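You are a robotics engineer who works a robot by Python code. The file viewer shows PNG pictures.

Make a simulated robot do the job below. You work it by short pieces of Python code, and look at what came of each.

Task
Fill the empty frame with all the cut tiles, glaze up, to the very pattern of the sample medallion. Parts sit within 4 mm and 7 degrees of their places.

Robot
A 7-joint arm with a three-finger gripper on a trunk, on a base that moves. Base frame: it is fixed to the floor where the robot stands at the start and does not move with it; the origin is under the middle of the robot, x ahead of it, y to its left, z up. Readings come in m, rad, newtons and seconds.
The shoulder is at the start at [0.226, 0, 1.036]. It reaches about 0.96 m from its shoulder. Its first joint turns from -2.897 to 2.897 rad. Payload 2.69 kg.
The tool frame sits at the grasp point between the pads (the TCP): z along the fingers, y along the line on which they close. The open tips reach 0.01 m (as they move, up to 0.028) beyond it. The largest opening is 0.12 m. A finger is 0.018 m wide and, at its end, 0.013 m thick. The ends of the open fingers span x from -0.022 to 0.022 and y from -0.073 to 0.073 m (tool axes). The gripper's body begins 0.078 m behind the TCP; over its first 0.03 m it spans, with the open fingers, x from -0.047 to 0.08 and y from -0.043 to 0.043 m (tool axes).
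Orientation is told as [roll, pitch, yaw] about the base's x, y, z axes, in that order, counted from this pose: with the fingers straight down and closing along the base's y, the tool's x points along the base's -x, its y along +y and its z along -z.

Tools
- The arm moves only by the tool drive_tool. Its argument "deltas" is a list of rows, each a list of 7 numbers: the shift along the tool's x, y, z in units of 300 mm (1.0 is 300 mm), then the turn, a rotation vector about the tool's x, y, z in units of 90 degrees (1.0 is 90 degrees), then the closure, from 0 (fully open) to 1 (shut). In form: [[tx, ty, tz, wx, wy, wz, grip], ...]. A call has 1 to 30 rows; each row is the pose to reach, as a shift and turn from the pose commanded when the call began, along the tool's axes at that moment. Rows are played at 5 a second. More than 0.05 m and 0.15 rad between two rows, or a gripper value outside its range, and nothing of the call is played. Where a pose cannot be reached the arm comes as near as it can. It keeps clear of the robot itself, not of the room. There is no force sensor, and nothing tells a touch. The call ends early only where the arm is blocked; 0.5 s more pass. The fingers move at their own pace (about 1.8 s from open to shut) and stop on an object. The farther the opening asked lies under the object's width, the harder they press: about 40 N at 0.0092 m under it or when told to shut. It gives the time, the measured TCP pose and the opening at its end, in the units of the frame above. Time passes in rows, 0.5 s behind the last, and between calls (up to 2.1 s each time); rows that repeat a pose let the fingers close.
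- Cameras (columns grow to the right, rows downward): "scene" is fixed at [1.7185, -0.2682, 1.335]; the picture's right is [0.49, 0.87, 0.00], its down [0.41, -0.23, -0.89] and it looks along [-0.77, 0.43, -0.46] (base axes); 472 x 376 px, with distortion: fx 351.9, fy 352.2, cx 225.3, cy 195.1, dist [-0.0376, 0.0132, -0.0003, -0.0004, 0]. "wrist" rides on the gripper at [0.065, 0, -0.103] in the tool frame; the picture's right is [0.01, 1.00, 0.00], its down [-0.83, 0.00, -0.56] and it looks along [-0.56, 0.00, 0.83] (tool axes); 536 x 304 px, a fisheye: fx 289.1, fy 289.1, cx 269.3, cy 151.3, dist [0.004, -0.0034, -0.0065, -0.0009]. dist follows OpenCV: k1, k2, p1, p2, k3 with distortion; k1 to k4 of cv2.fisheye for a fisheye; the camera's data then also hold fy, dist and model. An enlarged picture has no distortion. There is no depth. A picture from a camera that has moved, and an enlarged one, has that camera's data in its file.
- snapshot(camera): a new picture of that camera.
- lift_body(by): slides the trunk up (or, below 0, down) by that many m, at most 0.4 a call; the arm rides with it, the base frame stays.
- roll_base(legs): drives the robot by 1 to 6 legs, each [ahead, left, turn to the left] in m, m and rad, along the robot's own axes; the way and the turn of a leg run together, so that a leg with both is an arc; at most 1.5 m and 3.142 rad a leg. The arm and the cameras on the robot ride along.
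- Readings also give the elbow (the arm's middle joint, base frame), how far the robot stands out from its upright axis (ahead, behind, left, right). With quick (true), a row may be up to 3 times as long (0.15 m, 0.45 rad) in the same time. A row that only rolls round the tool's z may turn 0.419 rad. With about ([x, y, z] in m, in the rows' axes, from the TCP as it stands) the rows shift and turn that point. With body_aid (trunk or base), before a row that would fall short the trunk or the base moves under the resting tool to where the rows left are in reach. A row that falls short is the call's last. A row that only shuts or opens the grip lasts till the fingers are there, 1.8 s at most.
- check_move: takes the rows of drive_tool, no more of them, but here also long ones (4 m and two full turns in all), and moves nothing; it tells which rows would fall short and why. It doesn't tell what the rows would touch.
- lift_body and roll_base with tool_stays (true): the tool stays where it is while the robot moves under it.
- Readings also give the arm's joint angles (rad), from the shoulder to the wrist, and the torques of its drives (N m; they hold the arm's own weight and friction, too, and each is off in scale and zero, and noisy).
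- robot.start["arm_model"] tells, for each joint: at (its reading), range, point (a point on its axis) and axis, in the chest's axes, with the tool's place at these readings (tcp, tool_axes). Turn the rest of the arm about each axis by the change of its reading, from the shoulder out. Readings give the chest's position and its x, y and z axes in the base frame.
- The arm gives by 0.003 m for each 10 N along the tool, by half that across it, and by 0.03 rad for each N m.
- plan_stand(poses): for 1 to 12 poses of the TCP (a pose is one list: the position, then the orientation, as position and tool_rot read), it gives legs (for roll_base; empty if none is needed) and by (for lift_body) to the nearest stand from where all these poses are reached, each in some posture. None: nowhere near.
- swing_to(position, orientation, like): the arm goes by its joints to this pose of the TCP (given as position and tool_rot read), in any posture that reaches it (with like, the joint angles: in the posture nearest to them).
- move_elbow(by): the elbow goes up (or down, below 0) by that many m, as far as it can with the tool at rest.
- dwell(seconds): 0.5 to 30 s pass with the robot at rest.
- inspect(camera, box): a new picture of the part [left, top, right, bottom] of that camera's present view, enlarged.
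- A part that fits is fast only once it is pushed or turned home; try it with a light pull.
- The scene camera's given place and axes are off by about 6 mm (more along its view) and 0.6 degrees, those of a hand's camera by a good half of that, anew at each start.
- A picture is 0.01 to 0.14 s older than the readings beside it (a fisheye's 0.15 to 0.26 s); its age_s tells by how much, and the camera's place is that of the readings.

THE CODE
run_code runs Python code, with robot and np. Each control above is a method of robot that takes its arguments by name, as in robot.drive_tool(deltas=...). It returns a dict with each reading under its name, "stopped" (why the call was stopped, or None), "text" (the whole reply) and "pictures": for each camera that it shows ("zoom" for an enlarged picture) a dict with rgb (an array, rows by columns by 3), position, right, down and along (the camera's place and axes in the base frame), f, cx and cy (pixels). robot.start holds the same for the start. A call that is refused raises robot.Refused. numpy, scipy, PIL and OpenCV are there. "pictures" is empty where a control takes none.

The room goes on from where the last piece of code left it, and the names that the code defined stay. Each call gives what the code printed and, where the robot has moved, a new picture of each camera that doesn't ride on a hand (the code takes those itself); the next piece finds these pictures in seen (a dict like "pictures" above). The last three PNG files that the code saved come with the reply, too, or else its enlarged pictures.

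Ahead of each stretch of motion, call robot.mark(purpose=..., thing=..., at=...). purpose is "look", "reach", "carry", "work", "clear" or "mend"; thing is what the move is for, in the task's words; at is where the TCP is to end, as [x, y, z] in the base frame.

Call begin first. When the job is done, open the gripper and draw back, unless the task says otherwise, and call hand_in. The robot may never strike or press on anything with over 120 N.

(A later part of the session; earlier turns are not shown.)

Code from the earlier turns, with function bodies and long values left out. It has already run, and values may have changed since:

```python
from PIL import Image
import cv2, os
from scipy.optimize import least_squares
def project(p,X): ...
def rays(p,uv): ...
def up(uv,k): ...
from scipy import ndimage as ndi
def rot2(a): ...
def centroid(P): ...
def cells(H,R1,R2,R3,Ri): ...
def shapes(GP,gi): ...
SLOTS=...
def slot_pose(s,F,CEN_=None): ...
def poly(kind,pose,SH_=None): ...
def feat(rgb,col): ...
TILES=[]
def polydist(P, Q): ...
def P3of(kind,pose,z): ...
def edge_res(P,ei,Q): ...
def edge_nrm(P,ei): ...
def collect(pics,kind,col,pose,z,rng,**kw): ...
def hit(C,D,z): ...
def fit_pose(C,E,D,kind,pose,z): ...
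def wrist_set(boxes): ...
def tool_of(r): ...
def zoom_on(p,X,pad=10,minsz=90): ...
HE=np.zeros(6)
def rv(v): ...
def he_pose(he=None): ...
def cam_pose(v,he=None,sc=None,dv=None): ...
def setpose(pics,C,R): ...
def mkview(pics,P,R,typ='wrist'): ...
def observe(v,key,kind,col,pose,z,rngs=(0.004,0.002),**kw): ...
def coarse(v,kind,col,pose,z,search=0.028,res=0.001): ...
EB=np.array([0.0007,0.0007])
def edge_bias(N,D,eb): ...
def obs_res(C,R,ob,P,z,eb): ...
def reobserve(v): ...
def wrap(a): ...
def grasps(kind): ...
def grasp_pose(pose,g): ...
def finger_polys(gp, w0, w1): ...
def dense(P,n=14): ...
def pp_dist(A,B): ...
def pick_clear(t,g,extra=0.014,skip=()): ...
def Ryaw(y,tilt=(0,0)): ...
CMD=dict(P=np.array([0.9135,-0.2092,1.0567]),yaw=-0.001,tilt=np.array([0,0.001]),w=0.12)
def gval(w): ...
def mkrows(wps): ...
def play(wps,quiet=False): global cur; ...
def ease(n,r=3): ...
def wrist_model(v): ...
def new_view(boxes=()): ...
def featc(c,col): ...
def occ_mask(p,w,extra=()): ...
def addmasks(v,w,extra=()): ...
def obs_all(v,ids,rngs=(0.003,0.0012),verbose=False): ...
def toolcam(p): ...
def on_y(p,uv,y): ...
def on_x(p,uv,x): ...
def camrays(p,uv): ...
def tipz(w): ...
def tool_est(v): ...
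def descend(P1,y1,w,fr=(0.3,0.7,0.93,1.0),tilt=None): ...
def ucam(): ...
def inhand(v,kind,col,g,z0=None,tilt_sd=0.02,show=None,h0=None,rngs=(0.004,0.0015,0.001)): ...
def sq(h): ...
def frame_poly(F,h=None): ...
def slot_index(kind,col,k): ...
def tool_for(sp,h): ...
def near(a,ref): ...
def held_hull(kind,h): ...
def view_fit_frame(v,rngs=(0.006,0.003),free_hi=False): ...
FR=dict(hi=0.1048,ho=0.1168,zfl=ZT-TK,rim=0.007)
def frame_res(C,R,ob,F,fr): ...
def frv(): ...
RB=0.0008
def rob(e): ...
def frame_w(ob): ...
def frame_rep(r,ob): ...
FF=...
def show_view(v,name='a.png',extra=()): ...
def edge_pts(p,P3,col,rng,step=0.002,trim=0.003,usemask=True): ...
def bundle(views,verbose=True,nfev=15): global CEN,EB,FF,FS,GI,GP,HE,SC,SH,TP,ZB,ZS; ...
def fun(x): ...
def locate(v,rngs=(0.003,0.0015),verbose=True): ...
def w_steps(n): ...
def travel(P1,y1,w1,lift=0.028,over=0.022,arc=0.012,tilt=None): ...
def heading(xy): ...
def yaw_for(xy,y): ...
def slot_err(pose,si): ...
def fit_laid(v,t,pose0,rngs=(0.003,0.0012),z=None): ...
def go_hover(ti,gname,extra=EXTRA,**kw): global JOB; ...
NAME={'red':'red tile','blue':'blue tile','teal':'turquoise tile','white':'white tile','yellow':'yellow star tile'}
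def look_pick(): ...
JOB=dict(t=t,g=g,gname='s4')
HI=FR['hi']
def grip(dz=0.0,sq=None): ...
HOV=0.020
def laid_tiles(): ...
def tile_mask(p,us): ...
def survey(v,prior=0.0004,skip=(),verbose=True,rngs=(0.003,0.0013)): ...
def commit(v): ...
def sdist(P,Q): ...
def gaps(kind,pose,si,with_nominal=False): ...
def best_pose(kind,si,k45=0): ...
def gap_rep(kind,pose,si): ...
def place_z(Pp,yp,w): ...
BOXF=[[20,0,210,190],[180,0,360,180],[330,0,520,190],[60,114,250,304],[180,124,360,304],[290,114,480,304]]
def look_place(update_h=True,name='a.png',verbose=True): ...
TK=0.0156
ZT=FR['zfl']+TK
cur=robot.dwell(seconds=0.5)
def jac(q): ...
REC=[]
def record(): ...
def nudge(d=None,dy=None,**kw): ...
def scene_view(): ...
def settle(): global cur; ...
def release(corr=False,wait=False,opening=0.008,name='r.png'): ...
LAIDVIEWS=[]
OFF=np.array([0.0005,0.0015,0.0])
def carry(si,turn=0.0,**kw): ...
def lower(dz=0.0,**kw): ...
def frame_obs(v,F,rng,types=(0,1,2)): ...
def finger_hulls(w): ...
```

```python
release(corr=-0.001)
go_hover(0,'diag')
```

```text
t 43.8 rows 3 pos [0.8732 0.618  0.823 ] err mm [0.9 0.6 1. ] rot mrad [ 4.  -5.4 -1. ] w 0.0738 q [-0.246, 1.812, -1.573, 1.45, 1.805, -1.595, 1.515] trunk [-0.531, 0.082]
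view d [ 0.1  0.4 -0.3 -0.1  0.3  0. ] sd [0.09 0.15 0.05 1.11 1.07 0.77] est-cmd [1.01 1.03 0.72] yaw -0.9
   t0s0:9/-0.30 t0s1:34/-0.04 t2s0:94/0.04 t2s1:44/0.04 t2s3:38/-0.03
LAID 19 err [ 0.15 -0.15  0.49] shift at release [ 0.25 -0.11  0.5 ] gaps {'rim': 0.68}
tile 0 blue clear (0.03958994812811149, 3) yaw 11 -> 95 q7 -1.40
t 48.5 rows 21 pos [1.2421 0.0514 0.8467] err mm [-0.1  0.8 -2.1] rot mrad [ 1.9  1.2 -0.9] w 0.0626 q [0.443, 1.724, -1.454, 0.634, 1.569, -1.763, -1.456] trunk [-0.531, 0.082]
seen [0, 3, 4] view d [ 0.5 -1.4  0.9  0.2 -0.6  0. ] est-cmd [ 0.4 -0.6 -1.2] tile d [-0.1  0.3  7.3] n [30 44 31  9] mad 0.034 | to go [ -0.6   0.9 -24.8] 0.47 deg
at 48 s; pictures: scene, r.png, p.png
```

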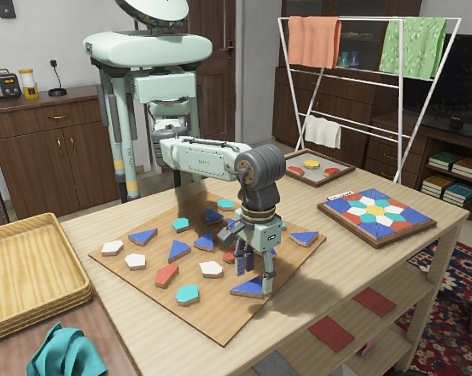

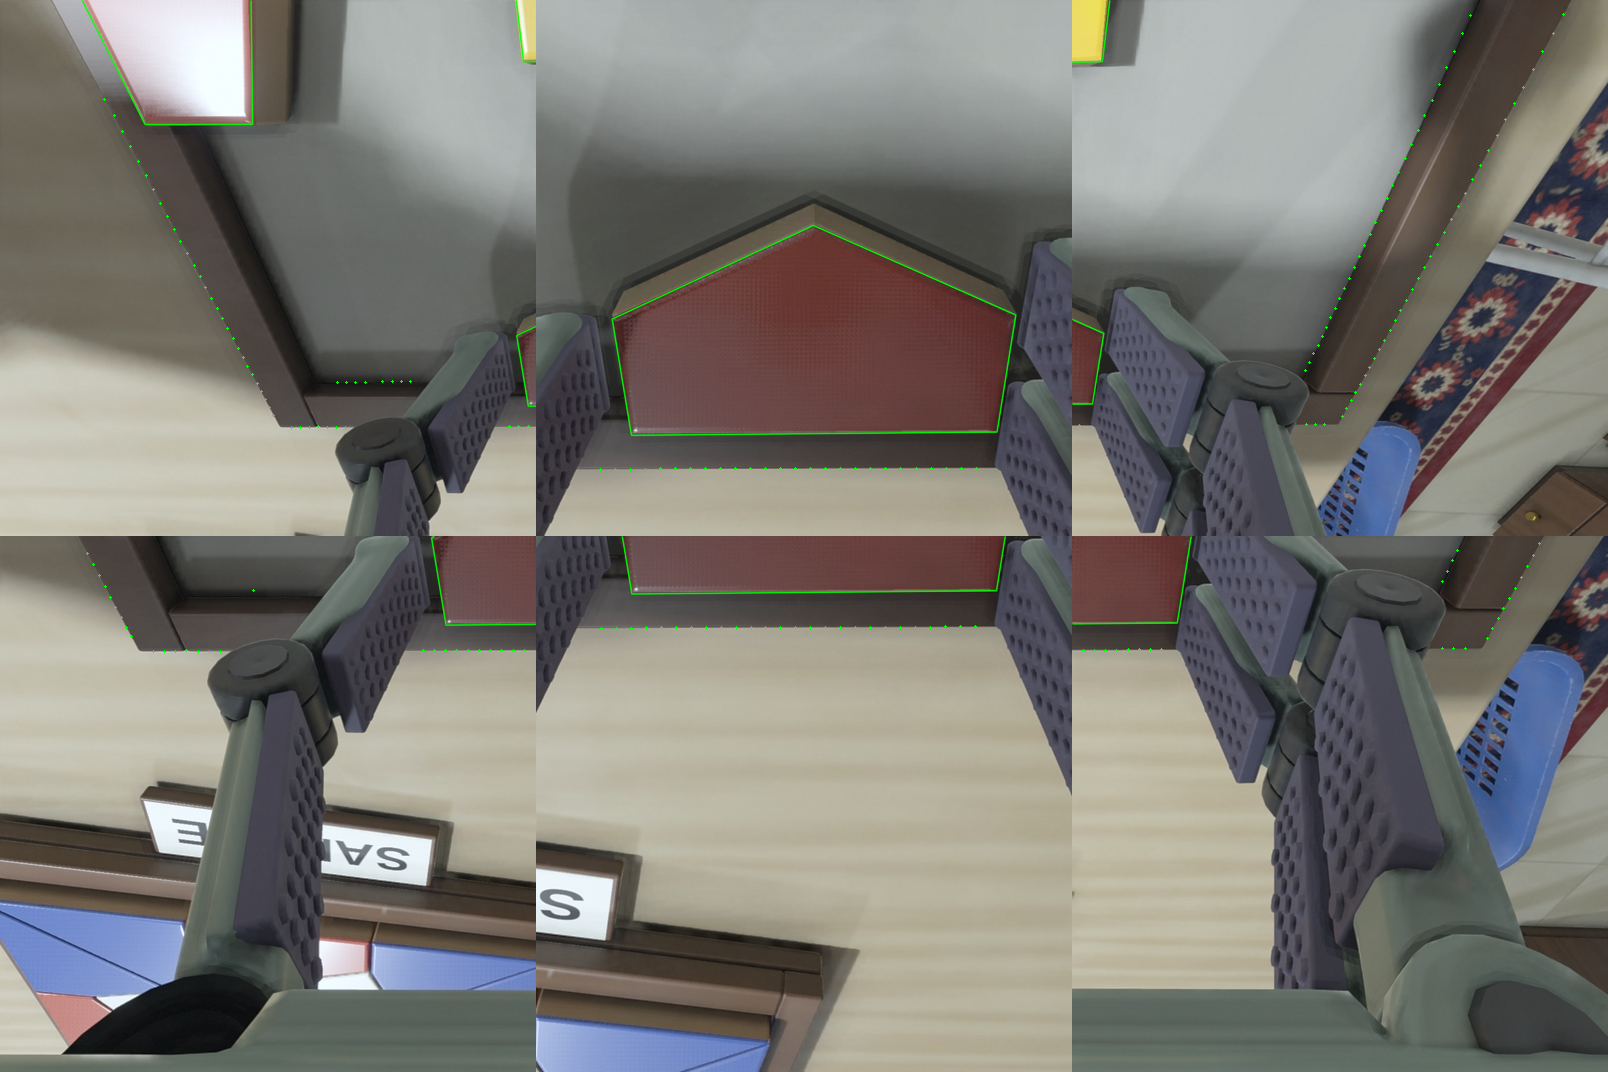

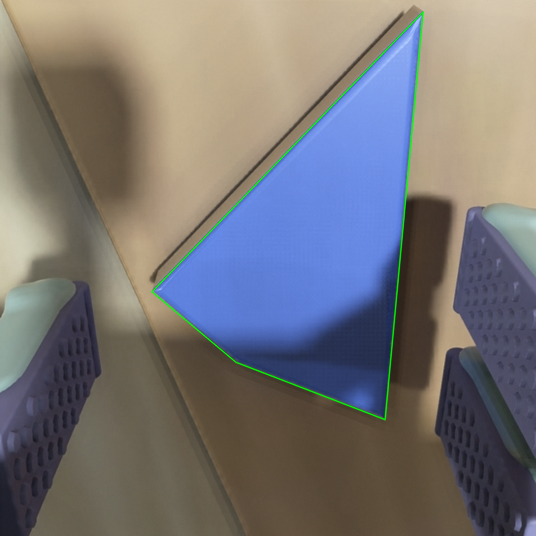

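```python
BOXH=[165,10,375,220]
grip(dz=0.001)
```

```text
t 50.2 rows 5 pos [1.2424 0.0525 0.8247] err mm [ 0.8  1.  -0.2] rot mrad [ 3.   0.3 -3. ] w 0.0494 q [0.466, 1.689, -1.45, 0.686, 1.555, -1.738, -1.436] trunk [-0.531, 0.082]
width expected 0.0490
in hand: off mm [-0.72 -0.22] turn deg -0.07 depth 4.63 tilt mrad [-0.1 -0.6] n [32 73 65 20] mad 0.027 sd [0.06 0.03 1.07 0.13 2.75 2.67]
at 50 s; pictures: scene, h.png
```

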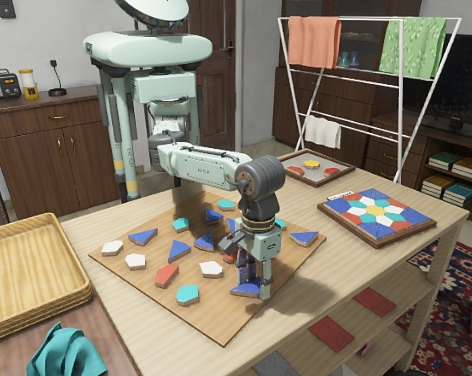

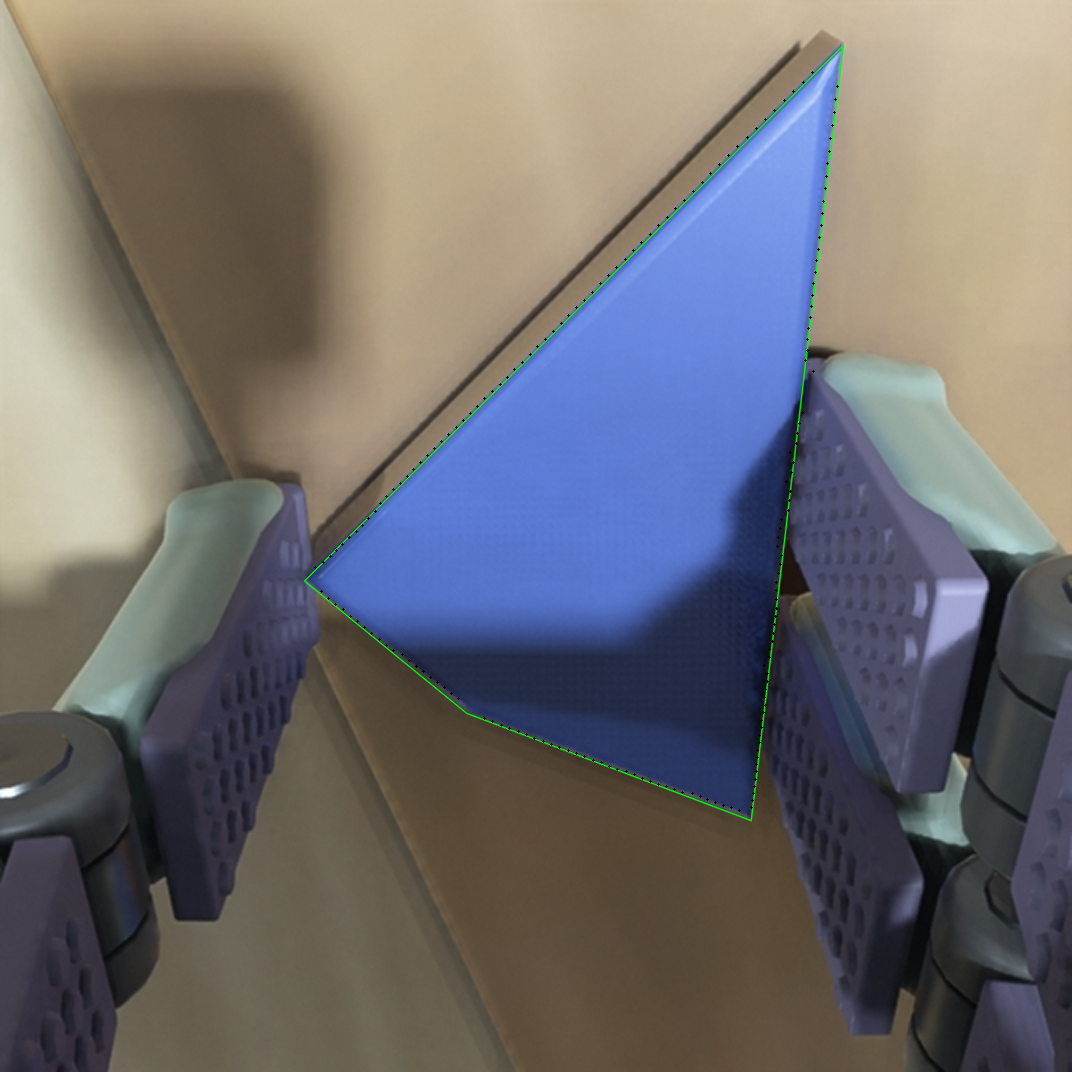

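```python
p=JOB['vg']['pics'][0]; q=toolcam(p)
for uv,x in (((303,490),0.0086),((319,636),-0.0086),((809,364),0.0215)):
    d=rays(q,up(uv,2))[0]; print((q['position']+d*(x-q['position'][0])/d[0])*1e3)
print(tipz(0.0494))
OFF=np.array([0.0005,0.0012,0.0])
carry(slot_index('blueB','blue',1))
```

```text
[  8.6    -24.8164  27.3791]
[ -8.6    -24.7711  27.2476]
[21.5    25.8852 27.9633]
0.026995384433303793
slot 10 ('blueB', 'blue') aim [ 0.19 -0.16 -0.04] {'rim': 1.26} yaw 95 -> 236 q7 -2.34 (np.float64(0.8267848133072304), 'floor')
t 55.3 rows 24 pos [0.8152 0.6947 0.8479] err mm [-0.2 -0.7  1.1] rot mrad [ 1.3 -3.3 -0.9] w 0.0494 q [-0.508, 1.754, -1.471, 1.23, 1.707, -1.723, -2.354] trunk [-0.531, 0.082]
in hand: off mm [-0.61 -0.14] turn deg 0.00 depth 4.22 tilt mrad [-0.9  0.8] n [ 8 51 65 13] mad 0.022 sd [0.06 0.03 1.16 0.13 2.85 2.84]
view d [-0.4  0.9 -0.6  1.1  1.5  0.7] sd [0.08 0.06 0.15 0.83 0.52 0.37] est-cmd [-0.39  0.18  0.55] yaw -0.2
   t0s0:55/0.10 t0s2:59/0.03 t1s1:30/-0.02 t2s0:39/-0.07 t2s2:65/-0.03 t2s3:10/0.01
   tile 20 err [-0.02 -0.76  0.2 ] moved [-0.03 -0.55] n 73 med -0.03 mad 0.04 sd [0.12 0.14]
aim [ 0.19 -0.16 -0.04] now [-0.83 -1.03 -0.02] gaps now {'rim': 2.13} bottom over floor 20.4 | to go [  0.84   1.04 -20.35] -0.02 deg floor
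at 56 s; pictures: scene, a.png
```

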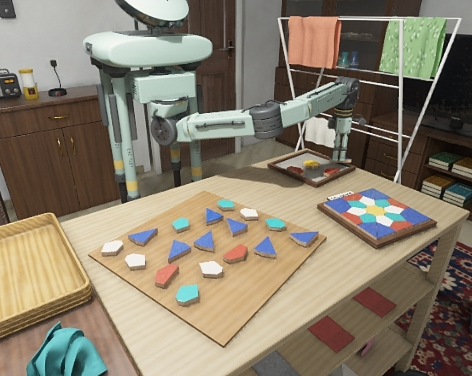

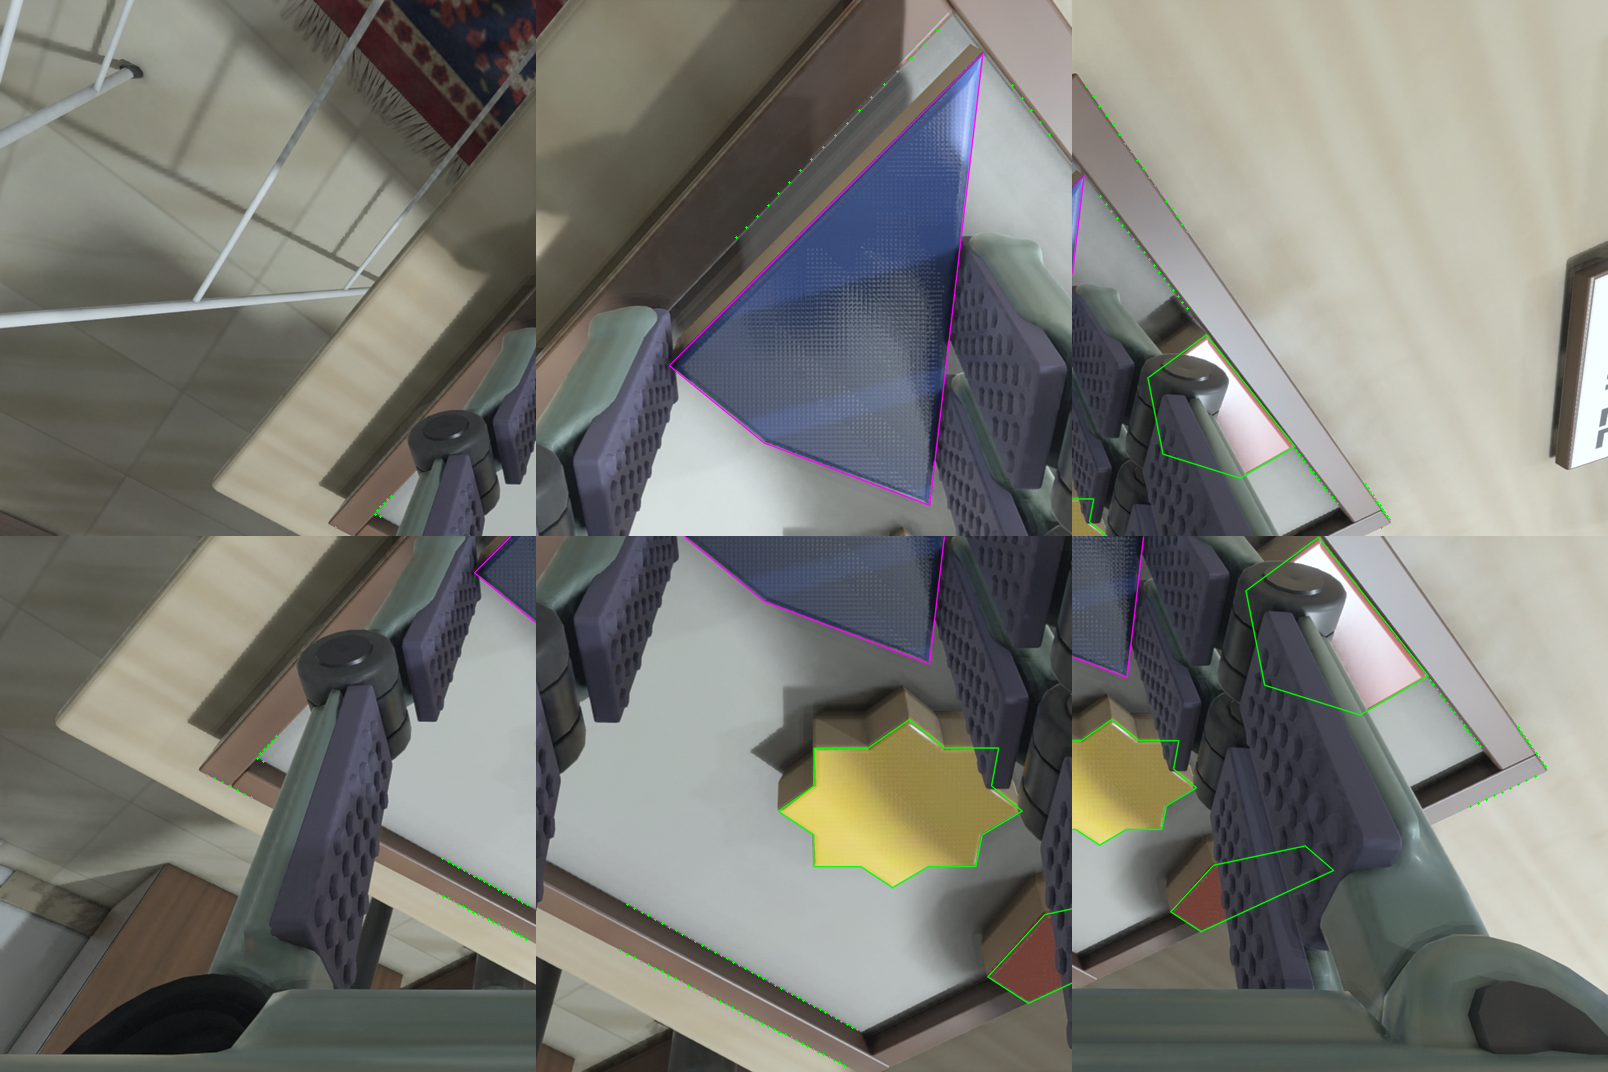

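```python
FFW=np.array([0.0005,0.0008,0.0004])
FVIEWS=list(LAIDVIEWS)+[JOB['v']]
def lower(dz=0.0,ffw=None,**kw):
    P1=CMD['P']+JOB['d']+[0,0,dz]-(FFW if ffw is None else ffw); y1=CMD['yaw']+JOB['dy']
    play(descend(P1,y1,CMD['w'],fr=(0.2,0.6,0.9,1.0))); settle(); look_place(**kw); record()
    print('dq',np.round((REC[-1]['q']-REC[-2]['q'])*1e3),'de',np.round((REC[-1]['e']-REC[-2]['e'])*1e3,2))
lower(dz=0.0005)
```

```text
t 57.1 rows 4 pos [0.8151 0.6955 0.828 ] err mm [-0.7 -0.2  1.5] rot mrad [ 1.3 -3.3 -0.5] w 0.0494 q [-0.504, 1.723, -1.482, 1.244, 1.682, -1.702, -2.351] trunk [-0.531, 0.082]
in hand: off mm [-0.68 -0.09] turn deg -0.13 depth 4.02 tilt mrad [ 0.1 -0.1] n [ 8 53 65 15] mad 0.036 sd [0.06 0.03 1.18 0.14 2.8  2.81]
view d [ 0.7  1.1 -0.8  1.   1.4  0.7] sd [0.08 0.07 0.15 0.83 0.53 0.42] est-cmd [0.04 0.93 0.63] yaw 0.2
   t0s0:52/0.16 t0s2:49/0.03 t1s1:8/0.02 t2s0:39/-0.05 t2s2:42/-0.02 t2s3:9/0.03
aim [ 0.19 -0.16 -0.04] now [ 0.15 -0.23 -0.06] gaps now {'rim': 1.31} bottom over floor -0.0 | to go [0.02 0.07 0.02] 0.02 deg floor
dq [  4. -31. -11.  14. -25.  21.   5.] de [ 0.43  0.75  0.08 -0.16 -0.06  0.39]
at 58 s; pictures: scene, a.png
```

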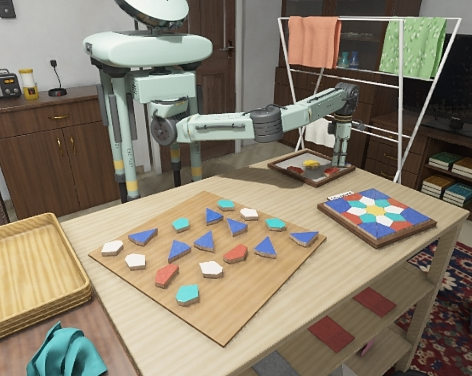

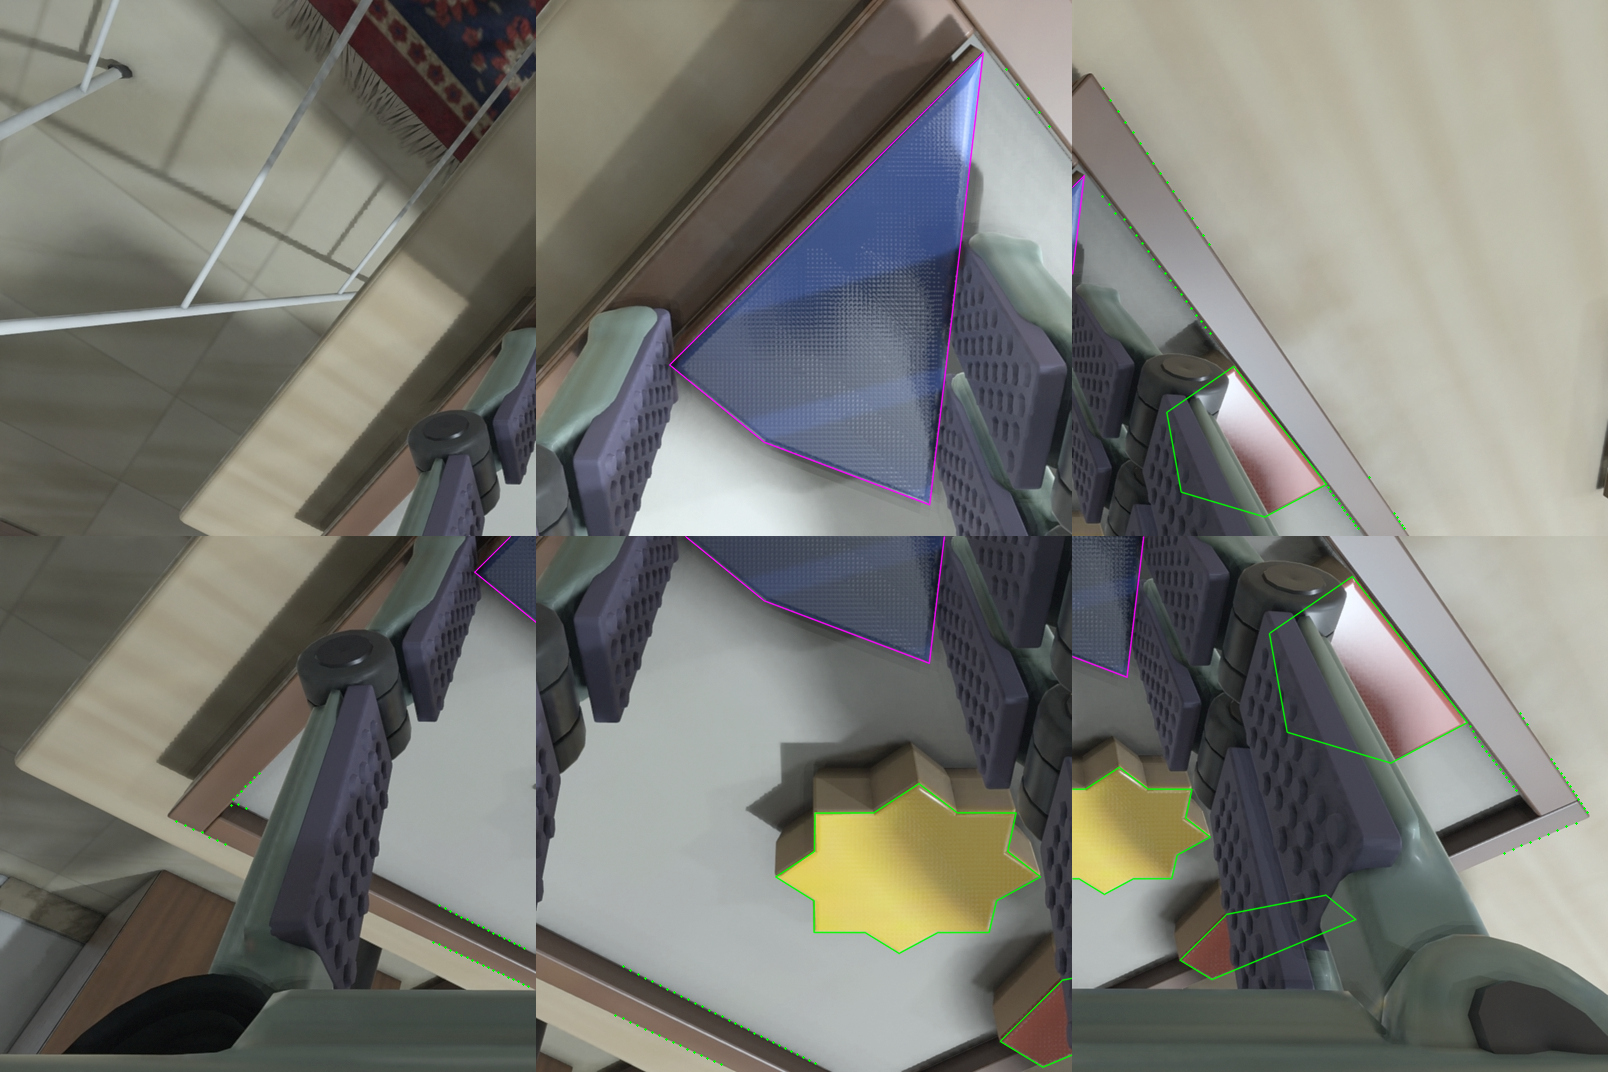

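```python
FVIEWS.append(JOB['v']); release(); FVIEWS.append(JOB['vr'])
def frame_bundle(views,apply=True):
    global TK,ZT,HI,RB
    ids=sorted({i for v in views for i in v['lobs']}); ix={i:k for k,i in enumerate(ids)}; n=len(ids)
    x0=np.r_[FR['hi'],FR['ho'],FR['rim'],TK,0,0,0,np.concatenate([TILES[i]['laid'] for i in ids]),np.concatenate([v['d'] for v in views])]
    def fun(x):
        out=[(x[0]-0.10566)/0.0002*np.ones(1),x[4:7]/0.001]; he=HE+np.r_[0,0,0,x[4:7]]
        for k,v in enumerate(views):
            dv=x[7+3*n+6*k:13+3*n+6*k]; C,R=cam_pose(v,he=he,dv=dv); ob=v['obs'][('f',0)]; out.append(dv/np.r_[[0.0012]*3,[0.0015]*3])
            r,t=frame_res(C,R,ob,FF,[x[0],x[1],FR['zfl'],x[2]]); out.append(rob(r/(0.00005+t*0.0003))*frame_w(ob))
            for i,o in v['lobs'].items():
                r,tt=obs_res(C,R,o,poly(o[0],x[7+3*ix[i]:10+3*ix[i]]),FR['zfl']+x[3],EB); out.append(rob(r/(0.00006+tt*0.0004))*np.sqrt(min(1,10/len(r))))
        return np.concatenate(out)
    s=least_squares(fun,x0,x_scale=0.001,max_nfev=12); x=s.x; sd=np.sqrt(np.diag(np.linalg.inv(s.jac.T@s.jac)))
    print('hi ho rim TK dHE',x[:7]*1e3,sd[:7]*1e3)
    for i in ids: print(i,np.round(slot_err(x[7+3*ix[i]:10+3*ix[i]],TILES[i]['slot']),2),np.round(sd[7+3*ix[i]:10+3*ix[i]]*1e3,2))
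    if apply:
        FR.update(hi=x[0],ho=x[1],rim=x[2]); TK=x[3]; ZT=FR['zfl']+TK; HI=x[0]
        for i in ids: TILES[i]['laid']=x[7+3*ix[i]:10+3*ix[i]].copy()
frame_bundle(FVIEWS)
go_hover(16,'diag')
```

```text
t 58.1 rows 1 pos [0.8151 0.6955 0.828 ] err mm [-0.7 -0.2  1.5] rot mrad [ 1.3 -3.3 -0.5] w 0.0566 q [-0.504, 1.723, -1.482, 1.243, 1.682, -1.702, -2.351] trunk [-0.531, 0.082]
view d [ 0.6  1.2 -0.7  1.3  1.2  0.9] sd [0.08 0.13 0.14 0.78 0.54 0.41] est-cmd [-0.09  1.06  0.73] yaw 0.4
   t0s0:50/0.18 t0s2:51/0.01 t1s1:2/-0.36 t2s0:36/-0.02 t2s2:43/-0.01 t2s3:9/0.02
LAID 0 err [0.15 0.01 0.08] shift at release [-0.04  0.24  0.15] gaps {'rim': 1.04}
hi ho rim TK dHE [105.981  118.6486   7.8116  15.854    1.0461   0.3477  -0.0055] [0.1212 0.1429 0.0579 0.126  0.6051 0.6324 0.58  ]
0 [0.29 0.31 0.09] [0.13 0.18 2.44]
1 [ 0.94 -0.54 -0.06] [0.17 0.17 4.77]
19 [ 0.27 -0.07  0.52] [0.13 0.17 4.38]
20 [ 0.02 -0.48  0.26] [0.1  0.12 2.15]
tile 16 blue clear (0.02810680119072349, 12) yaw 236 -> 86 q7 -1.09
t 63.4 rows 25 pos [ 0.9437 -0.1074  0.8492] err mm [ 0.7 -0.4  0.4] rot mrad [ 3.6 -5.3 -0.9] w 0.0625 q [1.534, 1.768, -1.372, 1.895, 1.824, -1.686, -1.101] trunk [-0.531, 0.082]
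seen [7, 10, 11, 12, 15, 16] view d [-0.5  1.8  0.4  1.8  2.6  1.2] est-cmd [0.3 1.4 0.9] tile d [-0.2  0.2 -1.8] n [49 50 15  9] mad 0.023 | to go [ -0.5  -1.2 -26.9] -0.12 deg
at 63 s; pictures: scene, r.png, p.png
```

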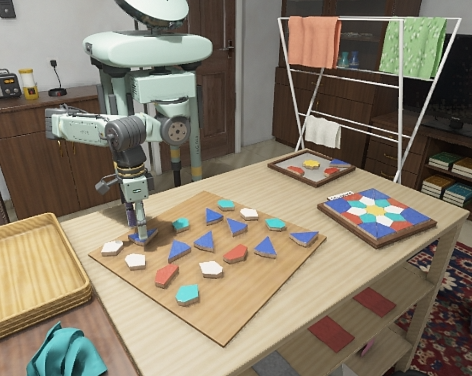

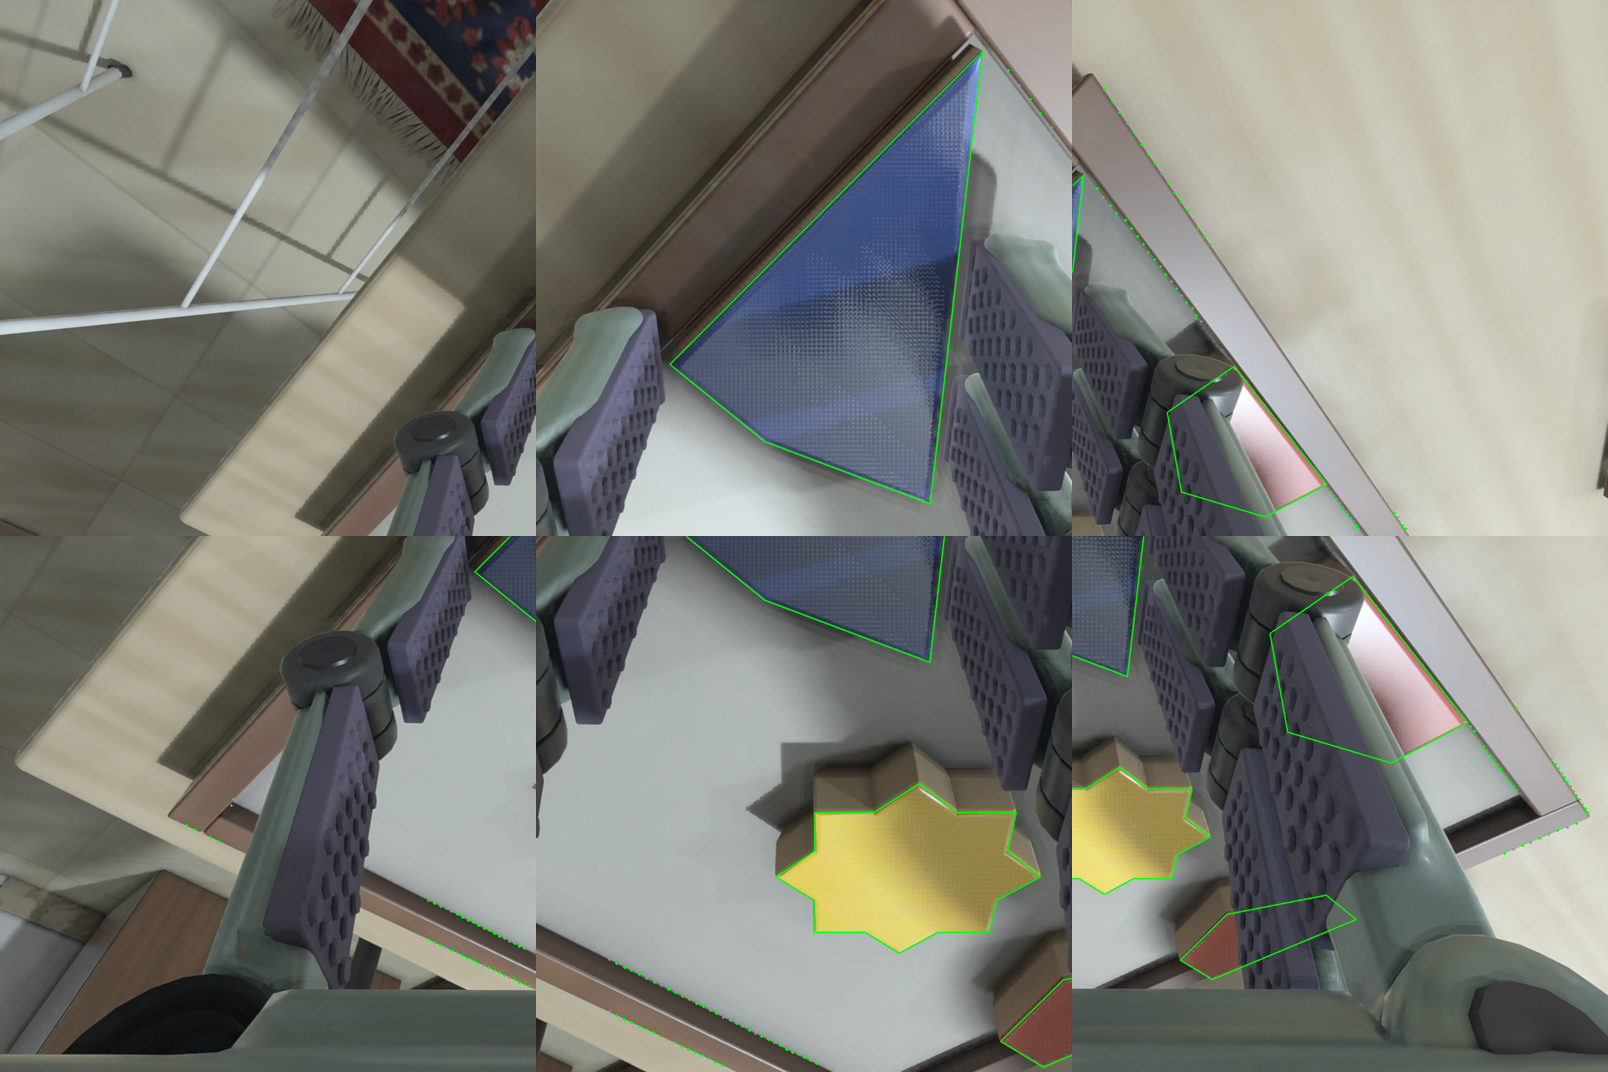

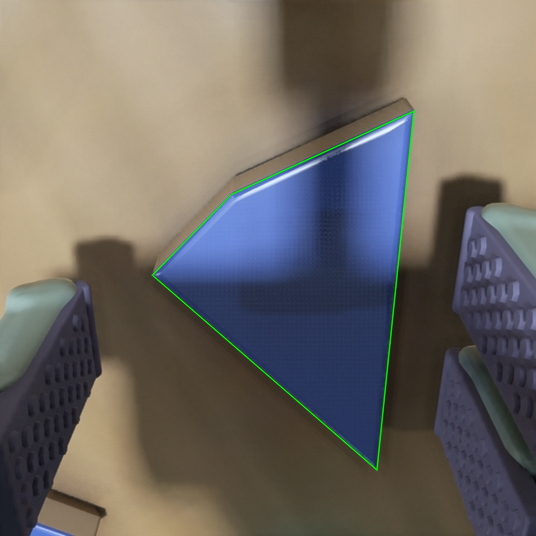

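```python
def combo(names,out='c.png',size=700):
    ims=[Image.open(n) for n in names]; ims=[im.resize((int(im.width*size/im.height),size)) for im in ims]
    Image.fromarray(np.hstack([np.array(im) for im in ims])).save(out)
BOXH=[165,35,375,245]
grip(dz=0.0005)
assert 0.0035<JOB['h'][3]+tipz(cur['gripper_width'])<0.0095 and abs(cur['gripper_width']-JOB['g'][2])<0.002
carry(slot_index('blueA','blue',1)); os.remove('h.png')
```

```text
t 65.3 rows 5 pos [ 0.9446 -0.107   0.8217] err mm [ 2.1  1.2 -0.7] rot mrad [ 3.6 -5.3  2.2] w 0.0493 q [1.538, 1.742, -1.419, 1.916, 1.784, -1.648, -1.098] trunk [-0.531, 0.082]
width expected 0.0490
in hand: off mm [ 0.87 -0.19] turn deg -0.04 depth 8.12 tilt mrad [-0.2  0.6] n [64 54 32 20] mad 0.039 sd [0.08 0.03 1.15 0.14 2.68 2.32]
slot 9 ('blueA', 'blue') aim [-0.22  0.01  0.05] {'rim': 1.4} yaw 86 -> 146 q7 -0.49 (np.float64(0.8242493583291554), 'rim')
t 70.5 rows 24 pos [0.7122 0.6777 0.847 ] err mm [-2.   0.9  3.4] rot mrad [-3.3 -1.3 -1.4] w 0.0493 q [-0.52, 1.845, -1.541, 1.485, 1.843, -1.625, -0.524] trunk [-0.531, 0.082]
in hand: off mm [ 0.96 -0.25] turn deg -0.07 depth 7.85 tilt mrad [-1.   2.8] n [36 69 32 20] mad 0.033 sd [0.07 0.03 1.09 0.12 2.63 2.49]
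view d [ 0.4  0.9 -0.3  0.4  0.1 -0.3] sd [0.24 0.15 0.29 1.27 1.4  0.96] est-cmd [-1.63  1.9   2.85] yaw -1.7
   t0s1:30/0.01 t0s2:40/-0.01 t2s2:41/0.04
   tile 0 err [0.03 0.61 0.04] moved [-0.31  0.25] n 37 med 0.02 mad 0.03 sd [0.28 0.12]
aim [-0.22  0.01  0.05] now [-2.19  1.09 -0.06] gaps now {'rim': 0.13} bottom over floor 22.7 | to go [  2.13  -0.69 -22.17] 0.11 deg rim
at 71 s; pictures: scene, a.png
```

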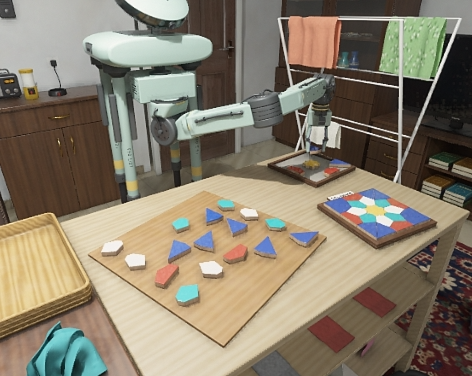

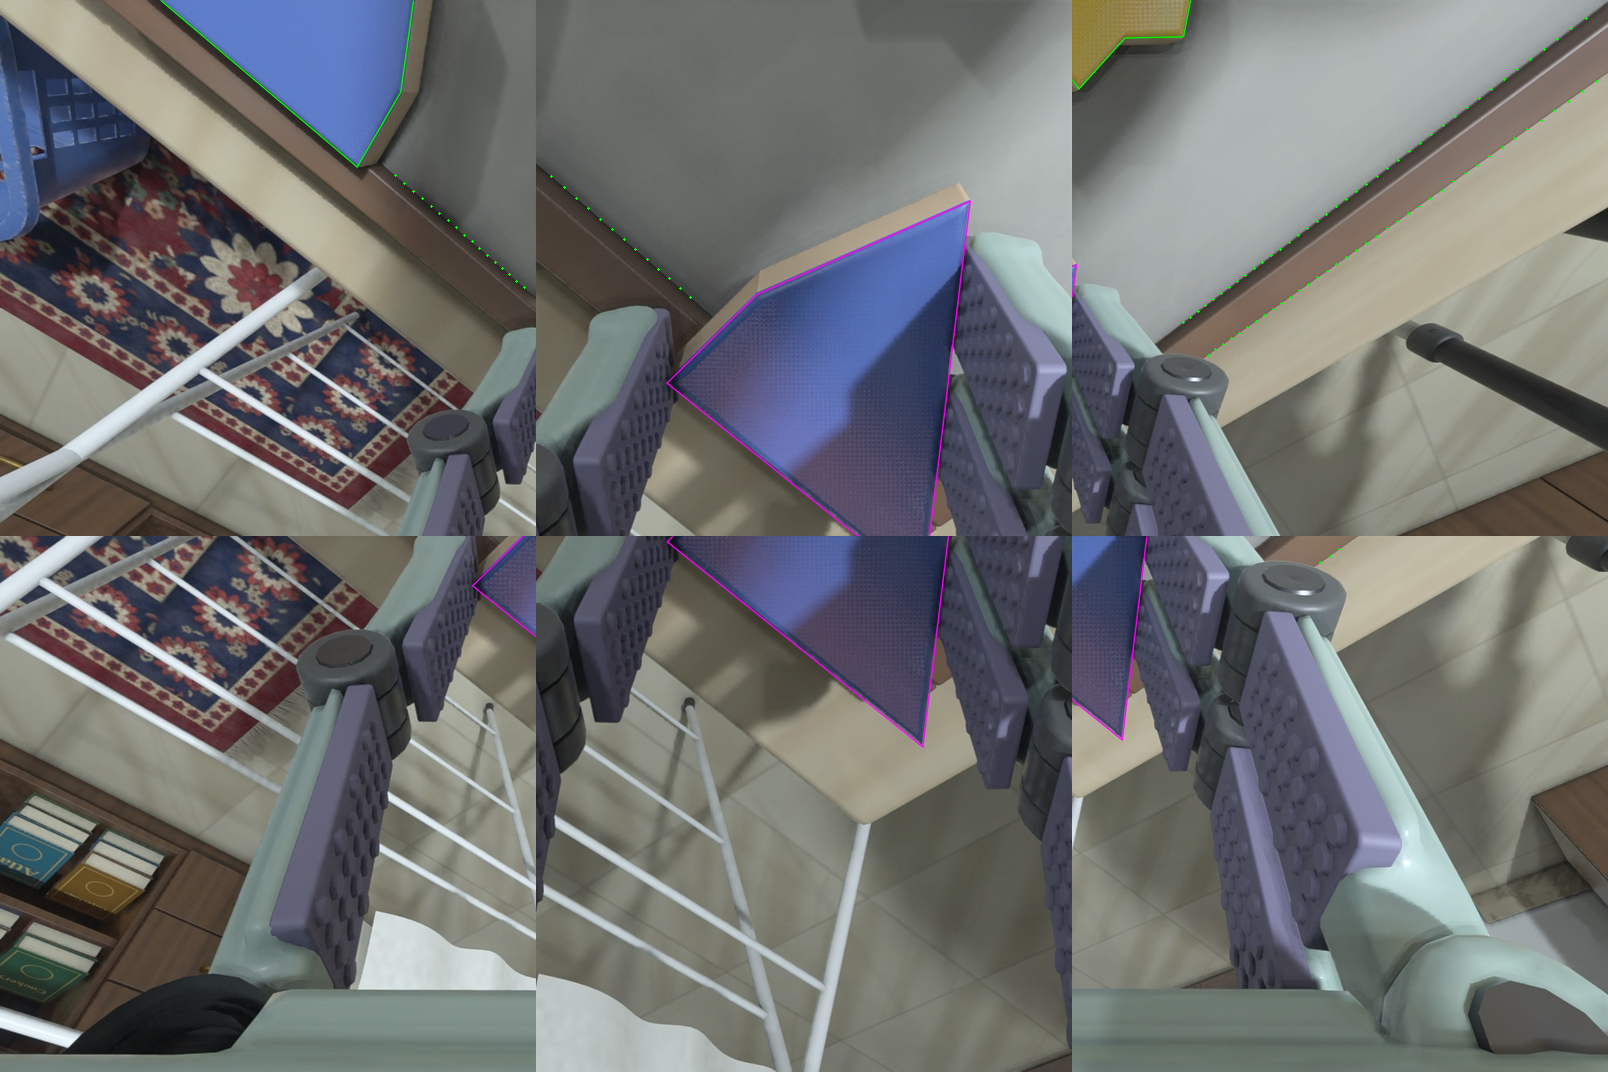

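```python
ETYP=np.array([0.0004,0.0015,0.0008])
def ffw_now(k=0.65): return k*(ETYP-REC[-1]['e'][:3])
print(ffw_now()*1e3)
lower(dz=0.0006,ffw=ffw_now())
```

```text
[ 1.3183 -0.2589 -1.335 ]
t 72.2 rows 4 pos [0.7162 0.6749 0.8254] err mm [ 1.2 -1.4  2.1] rot mrad [ 2.2 -3.9  3.7] w 0.0493 q [-0.51, 1.813, -1.555, 1.511, 1.81, -1.6, -0.52] trunk [-0.531, 0.082]
in hand: off mm [ 0.98 -0.3 ] turn deg -0.04 depth 7.95 tilt mrad [ 0.4 -0.3] n [43 68 32 20] mad 0.032 sd [0.07 0.03 1.1  0.12 2.65 2.3 ]
view d [-1.8 -1.   0.4 -0.5  0.6 -0.7] sd [0.26 0.17 0.29 1.16 1.14 0.8 ] est-cmd [-0.58 -2.42  2.49] yaw 2.9
   t0s2:34/-0.00 t2s1:62/0.01 t2s2:51/-0.01
   tile 0 err [-0.51 -2.59  0.05] moved [ 0.05 -3.25] n 36 med 0.01 mad 0.02 sd [0.32 0.1 ]
aim [-0.22  0.01  0.05] now [-1.17 -3.85  0.32] gaps now {'rim': 1.02} bottom over floor 2.1 | to go [ 0.24  3.92 -1.57] -0.27 deg rim
dq [ 10. -32. -14.  26. -35.  25.   4.] de [ 1.05 -4.32 -0.37  4.64 -2.05  4.64]
at 73 s; pictures: scene, a.png
```

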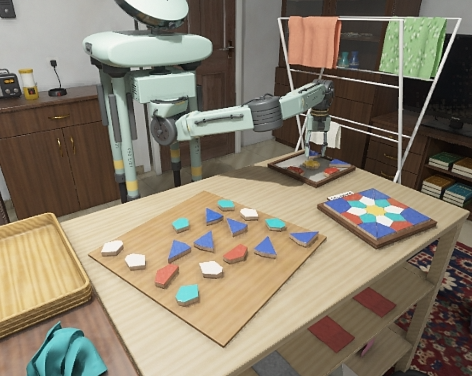

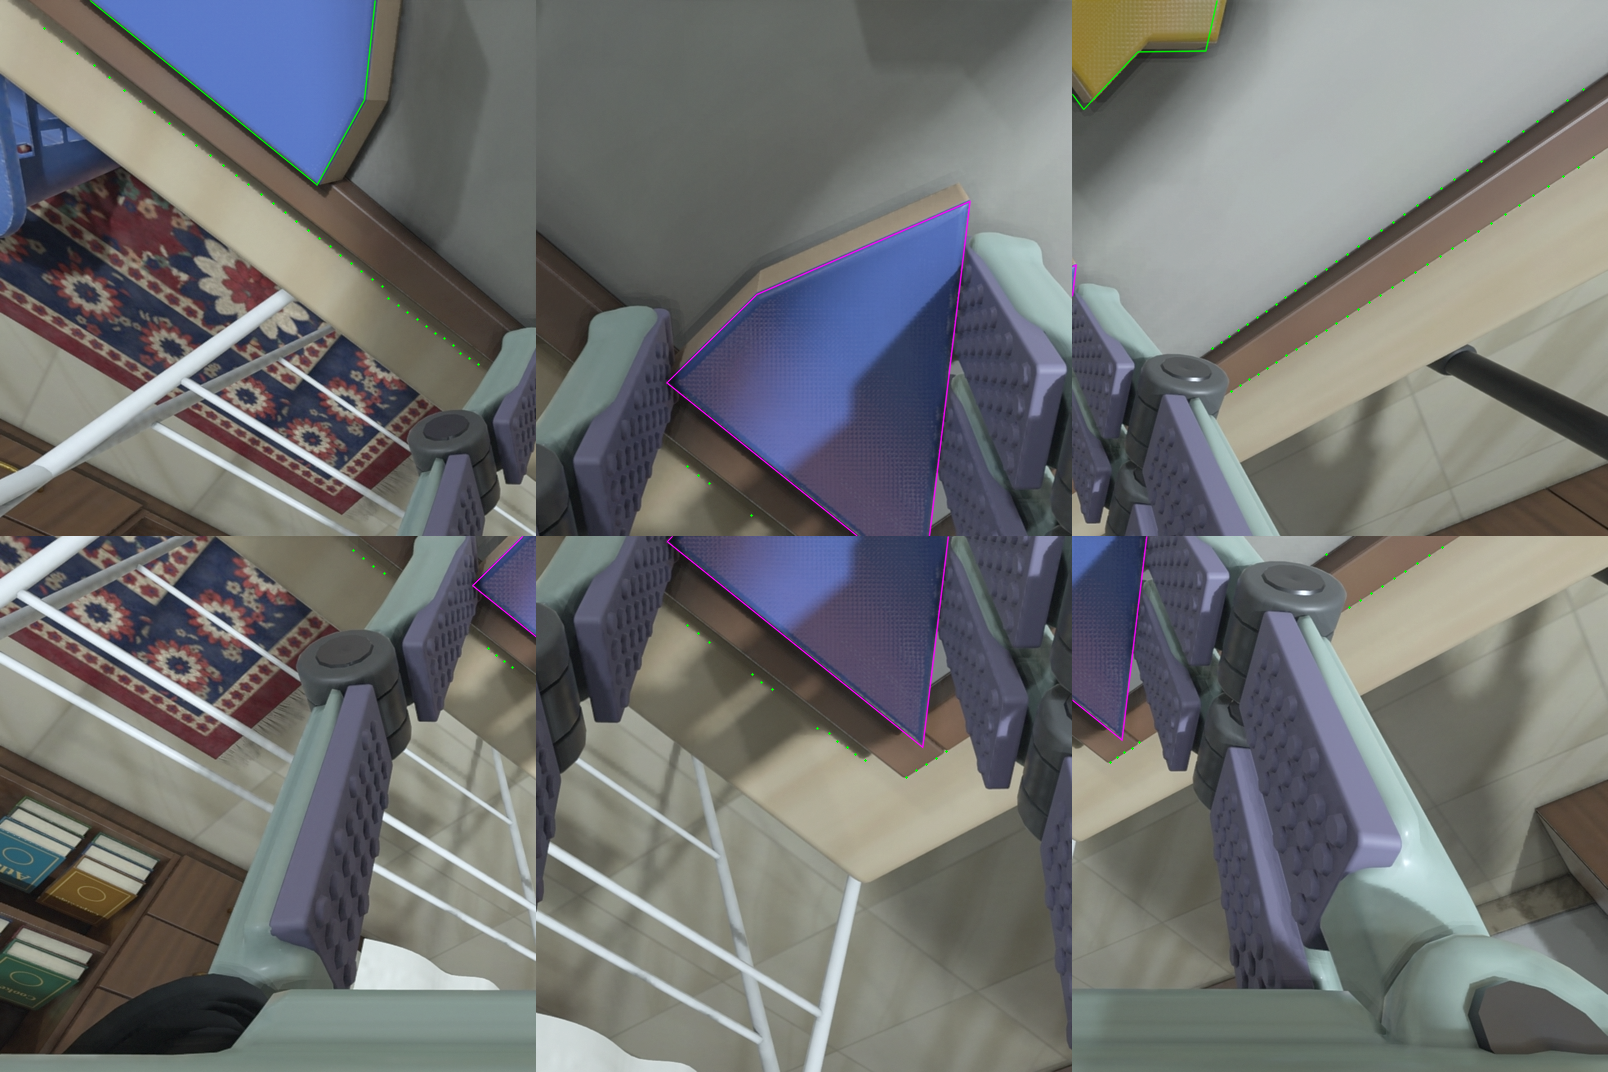

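```python
_fo2=frame_obs
def frame_obs(v,F,rng,types=(0,1,2)):
    T,E,D=_fo2(v,F,rng,types); C,R=cam_pose(v); Dw=D@R.T; n1=rot2(F[2])@[0,1.]
    ok=~((T==2)&(E==1)&((Dw[:,:2]@n1)/-Dw[:,2]<0.62)); return T[ok],E[ok],D[ok]
def set_err(i,e):
    u=TILES[i]; u['laid']=slot_pose(SLOTS[u['slot']],FF)+np.r_[rot2(FF[2])@np.array(e[:2])*1e-3,np.radians(e[2])]
set_err(0,[0.2,0.4,0.08]); set_err(20,[0.02,-0.45,0.26])
def new_view(boxes=(),e=None):
    v=mkview(wrist_set(boxes),*tool_of(cur)); v['cmd']=dict(CMD); v['w']=cur['gripper_width']; v['q']=cur['joint angles']; v['t']=cur['time']
    if np.linalg.norm(CMD['P'][:2]-FF[:2])<0.2: v['P']=0.5*(v['P']+[0,0.0008,0])+0.5*(CMD['P']+ETYP)
    return v
def commit(v,force=False):
    for i,p in v['lposes'].items():
        u=TILES[i]; mv=p-u['laid']; sd=v['lsd'][i]
        if 'sd' in u or force: u['laid']=p.copy(); u.pop('sd',None); continue
        if np.linalg.norm(mv[:2])>0.0009 or abs(mv[2])>0.03: print('   !! tile',i,'seems moved',np.round(mv*[1e3,1e3,57.3],2),'not taken over'); continue
        dist=np.linalg.norm(p[:2]-v['P'][:2]); u['laid']=u['laid']+mv*(0.5 if dist<0.08 else 0.2)
REC.pop(); look_place(); record()
```

```text
in hand: off mm [ 0.99 -0.3 ] turn deg -0.03 depth 7.94 tilt mrad [ 0.4 -0.1] n [42 67 32 20] mad 0.032 sd [0.07 0.03 1.1  0.12 2.65 2.32]
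view d [-1.6  0.   1.5 -0.5  0.1 -0.8] sd [0.22 0.13 0.24 1.18 1.36 0.96] est-cmd [-0.76  0.44  2.95] yaw 2.9
   t0s1:21/-0.00 t0s2:36/-0.01 t2s2:49/0.02
aim [-0.22  0.01  0.05] now [-0.81 -0.98  0.33] gaps now {'rim': 1.37} bottom over floor 2.5 | to go [ 0.42  1.04 -2.03] -0.28 deg rim
at 73 s; pictures: a.png
```

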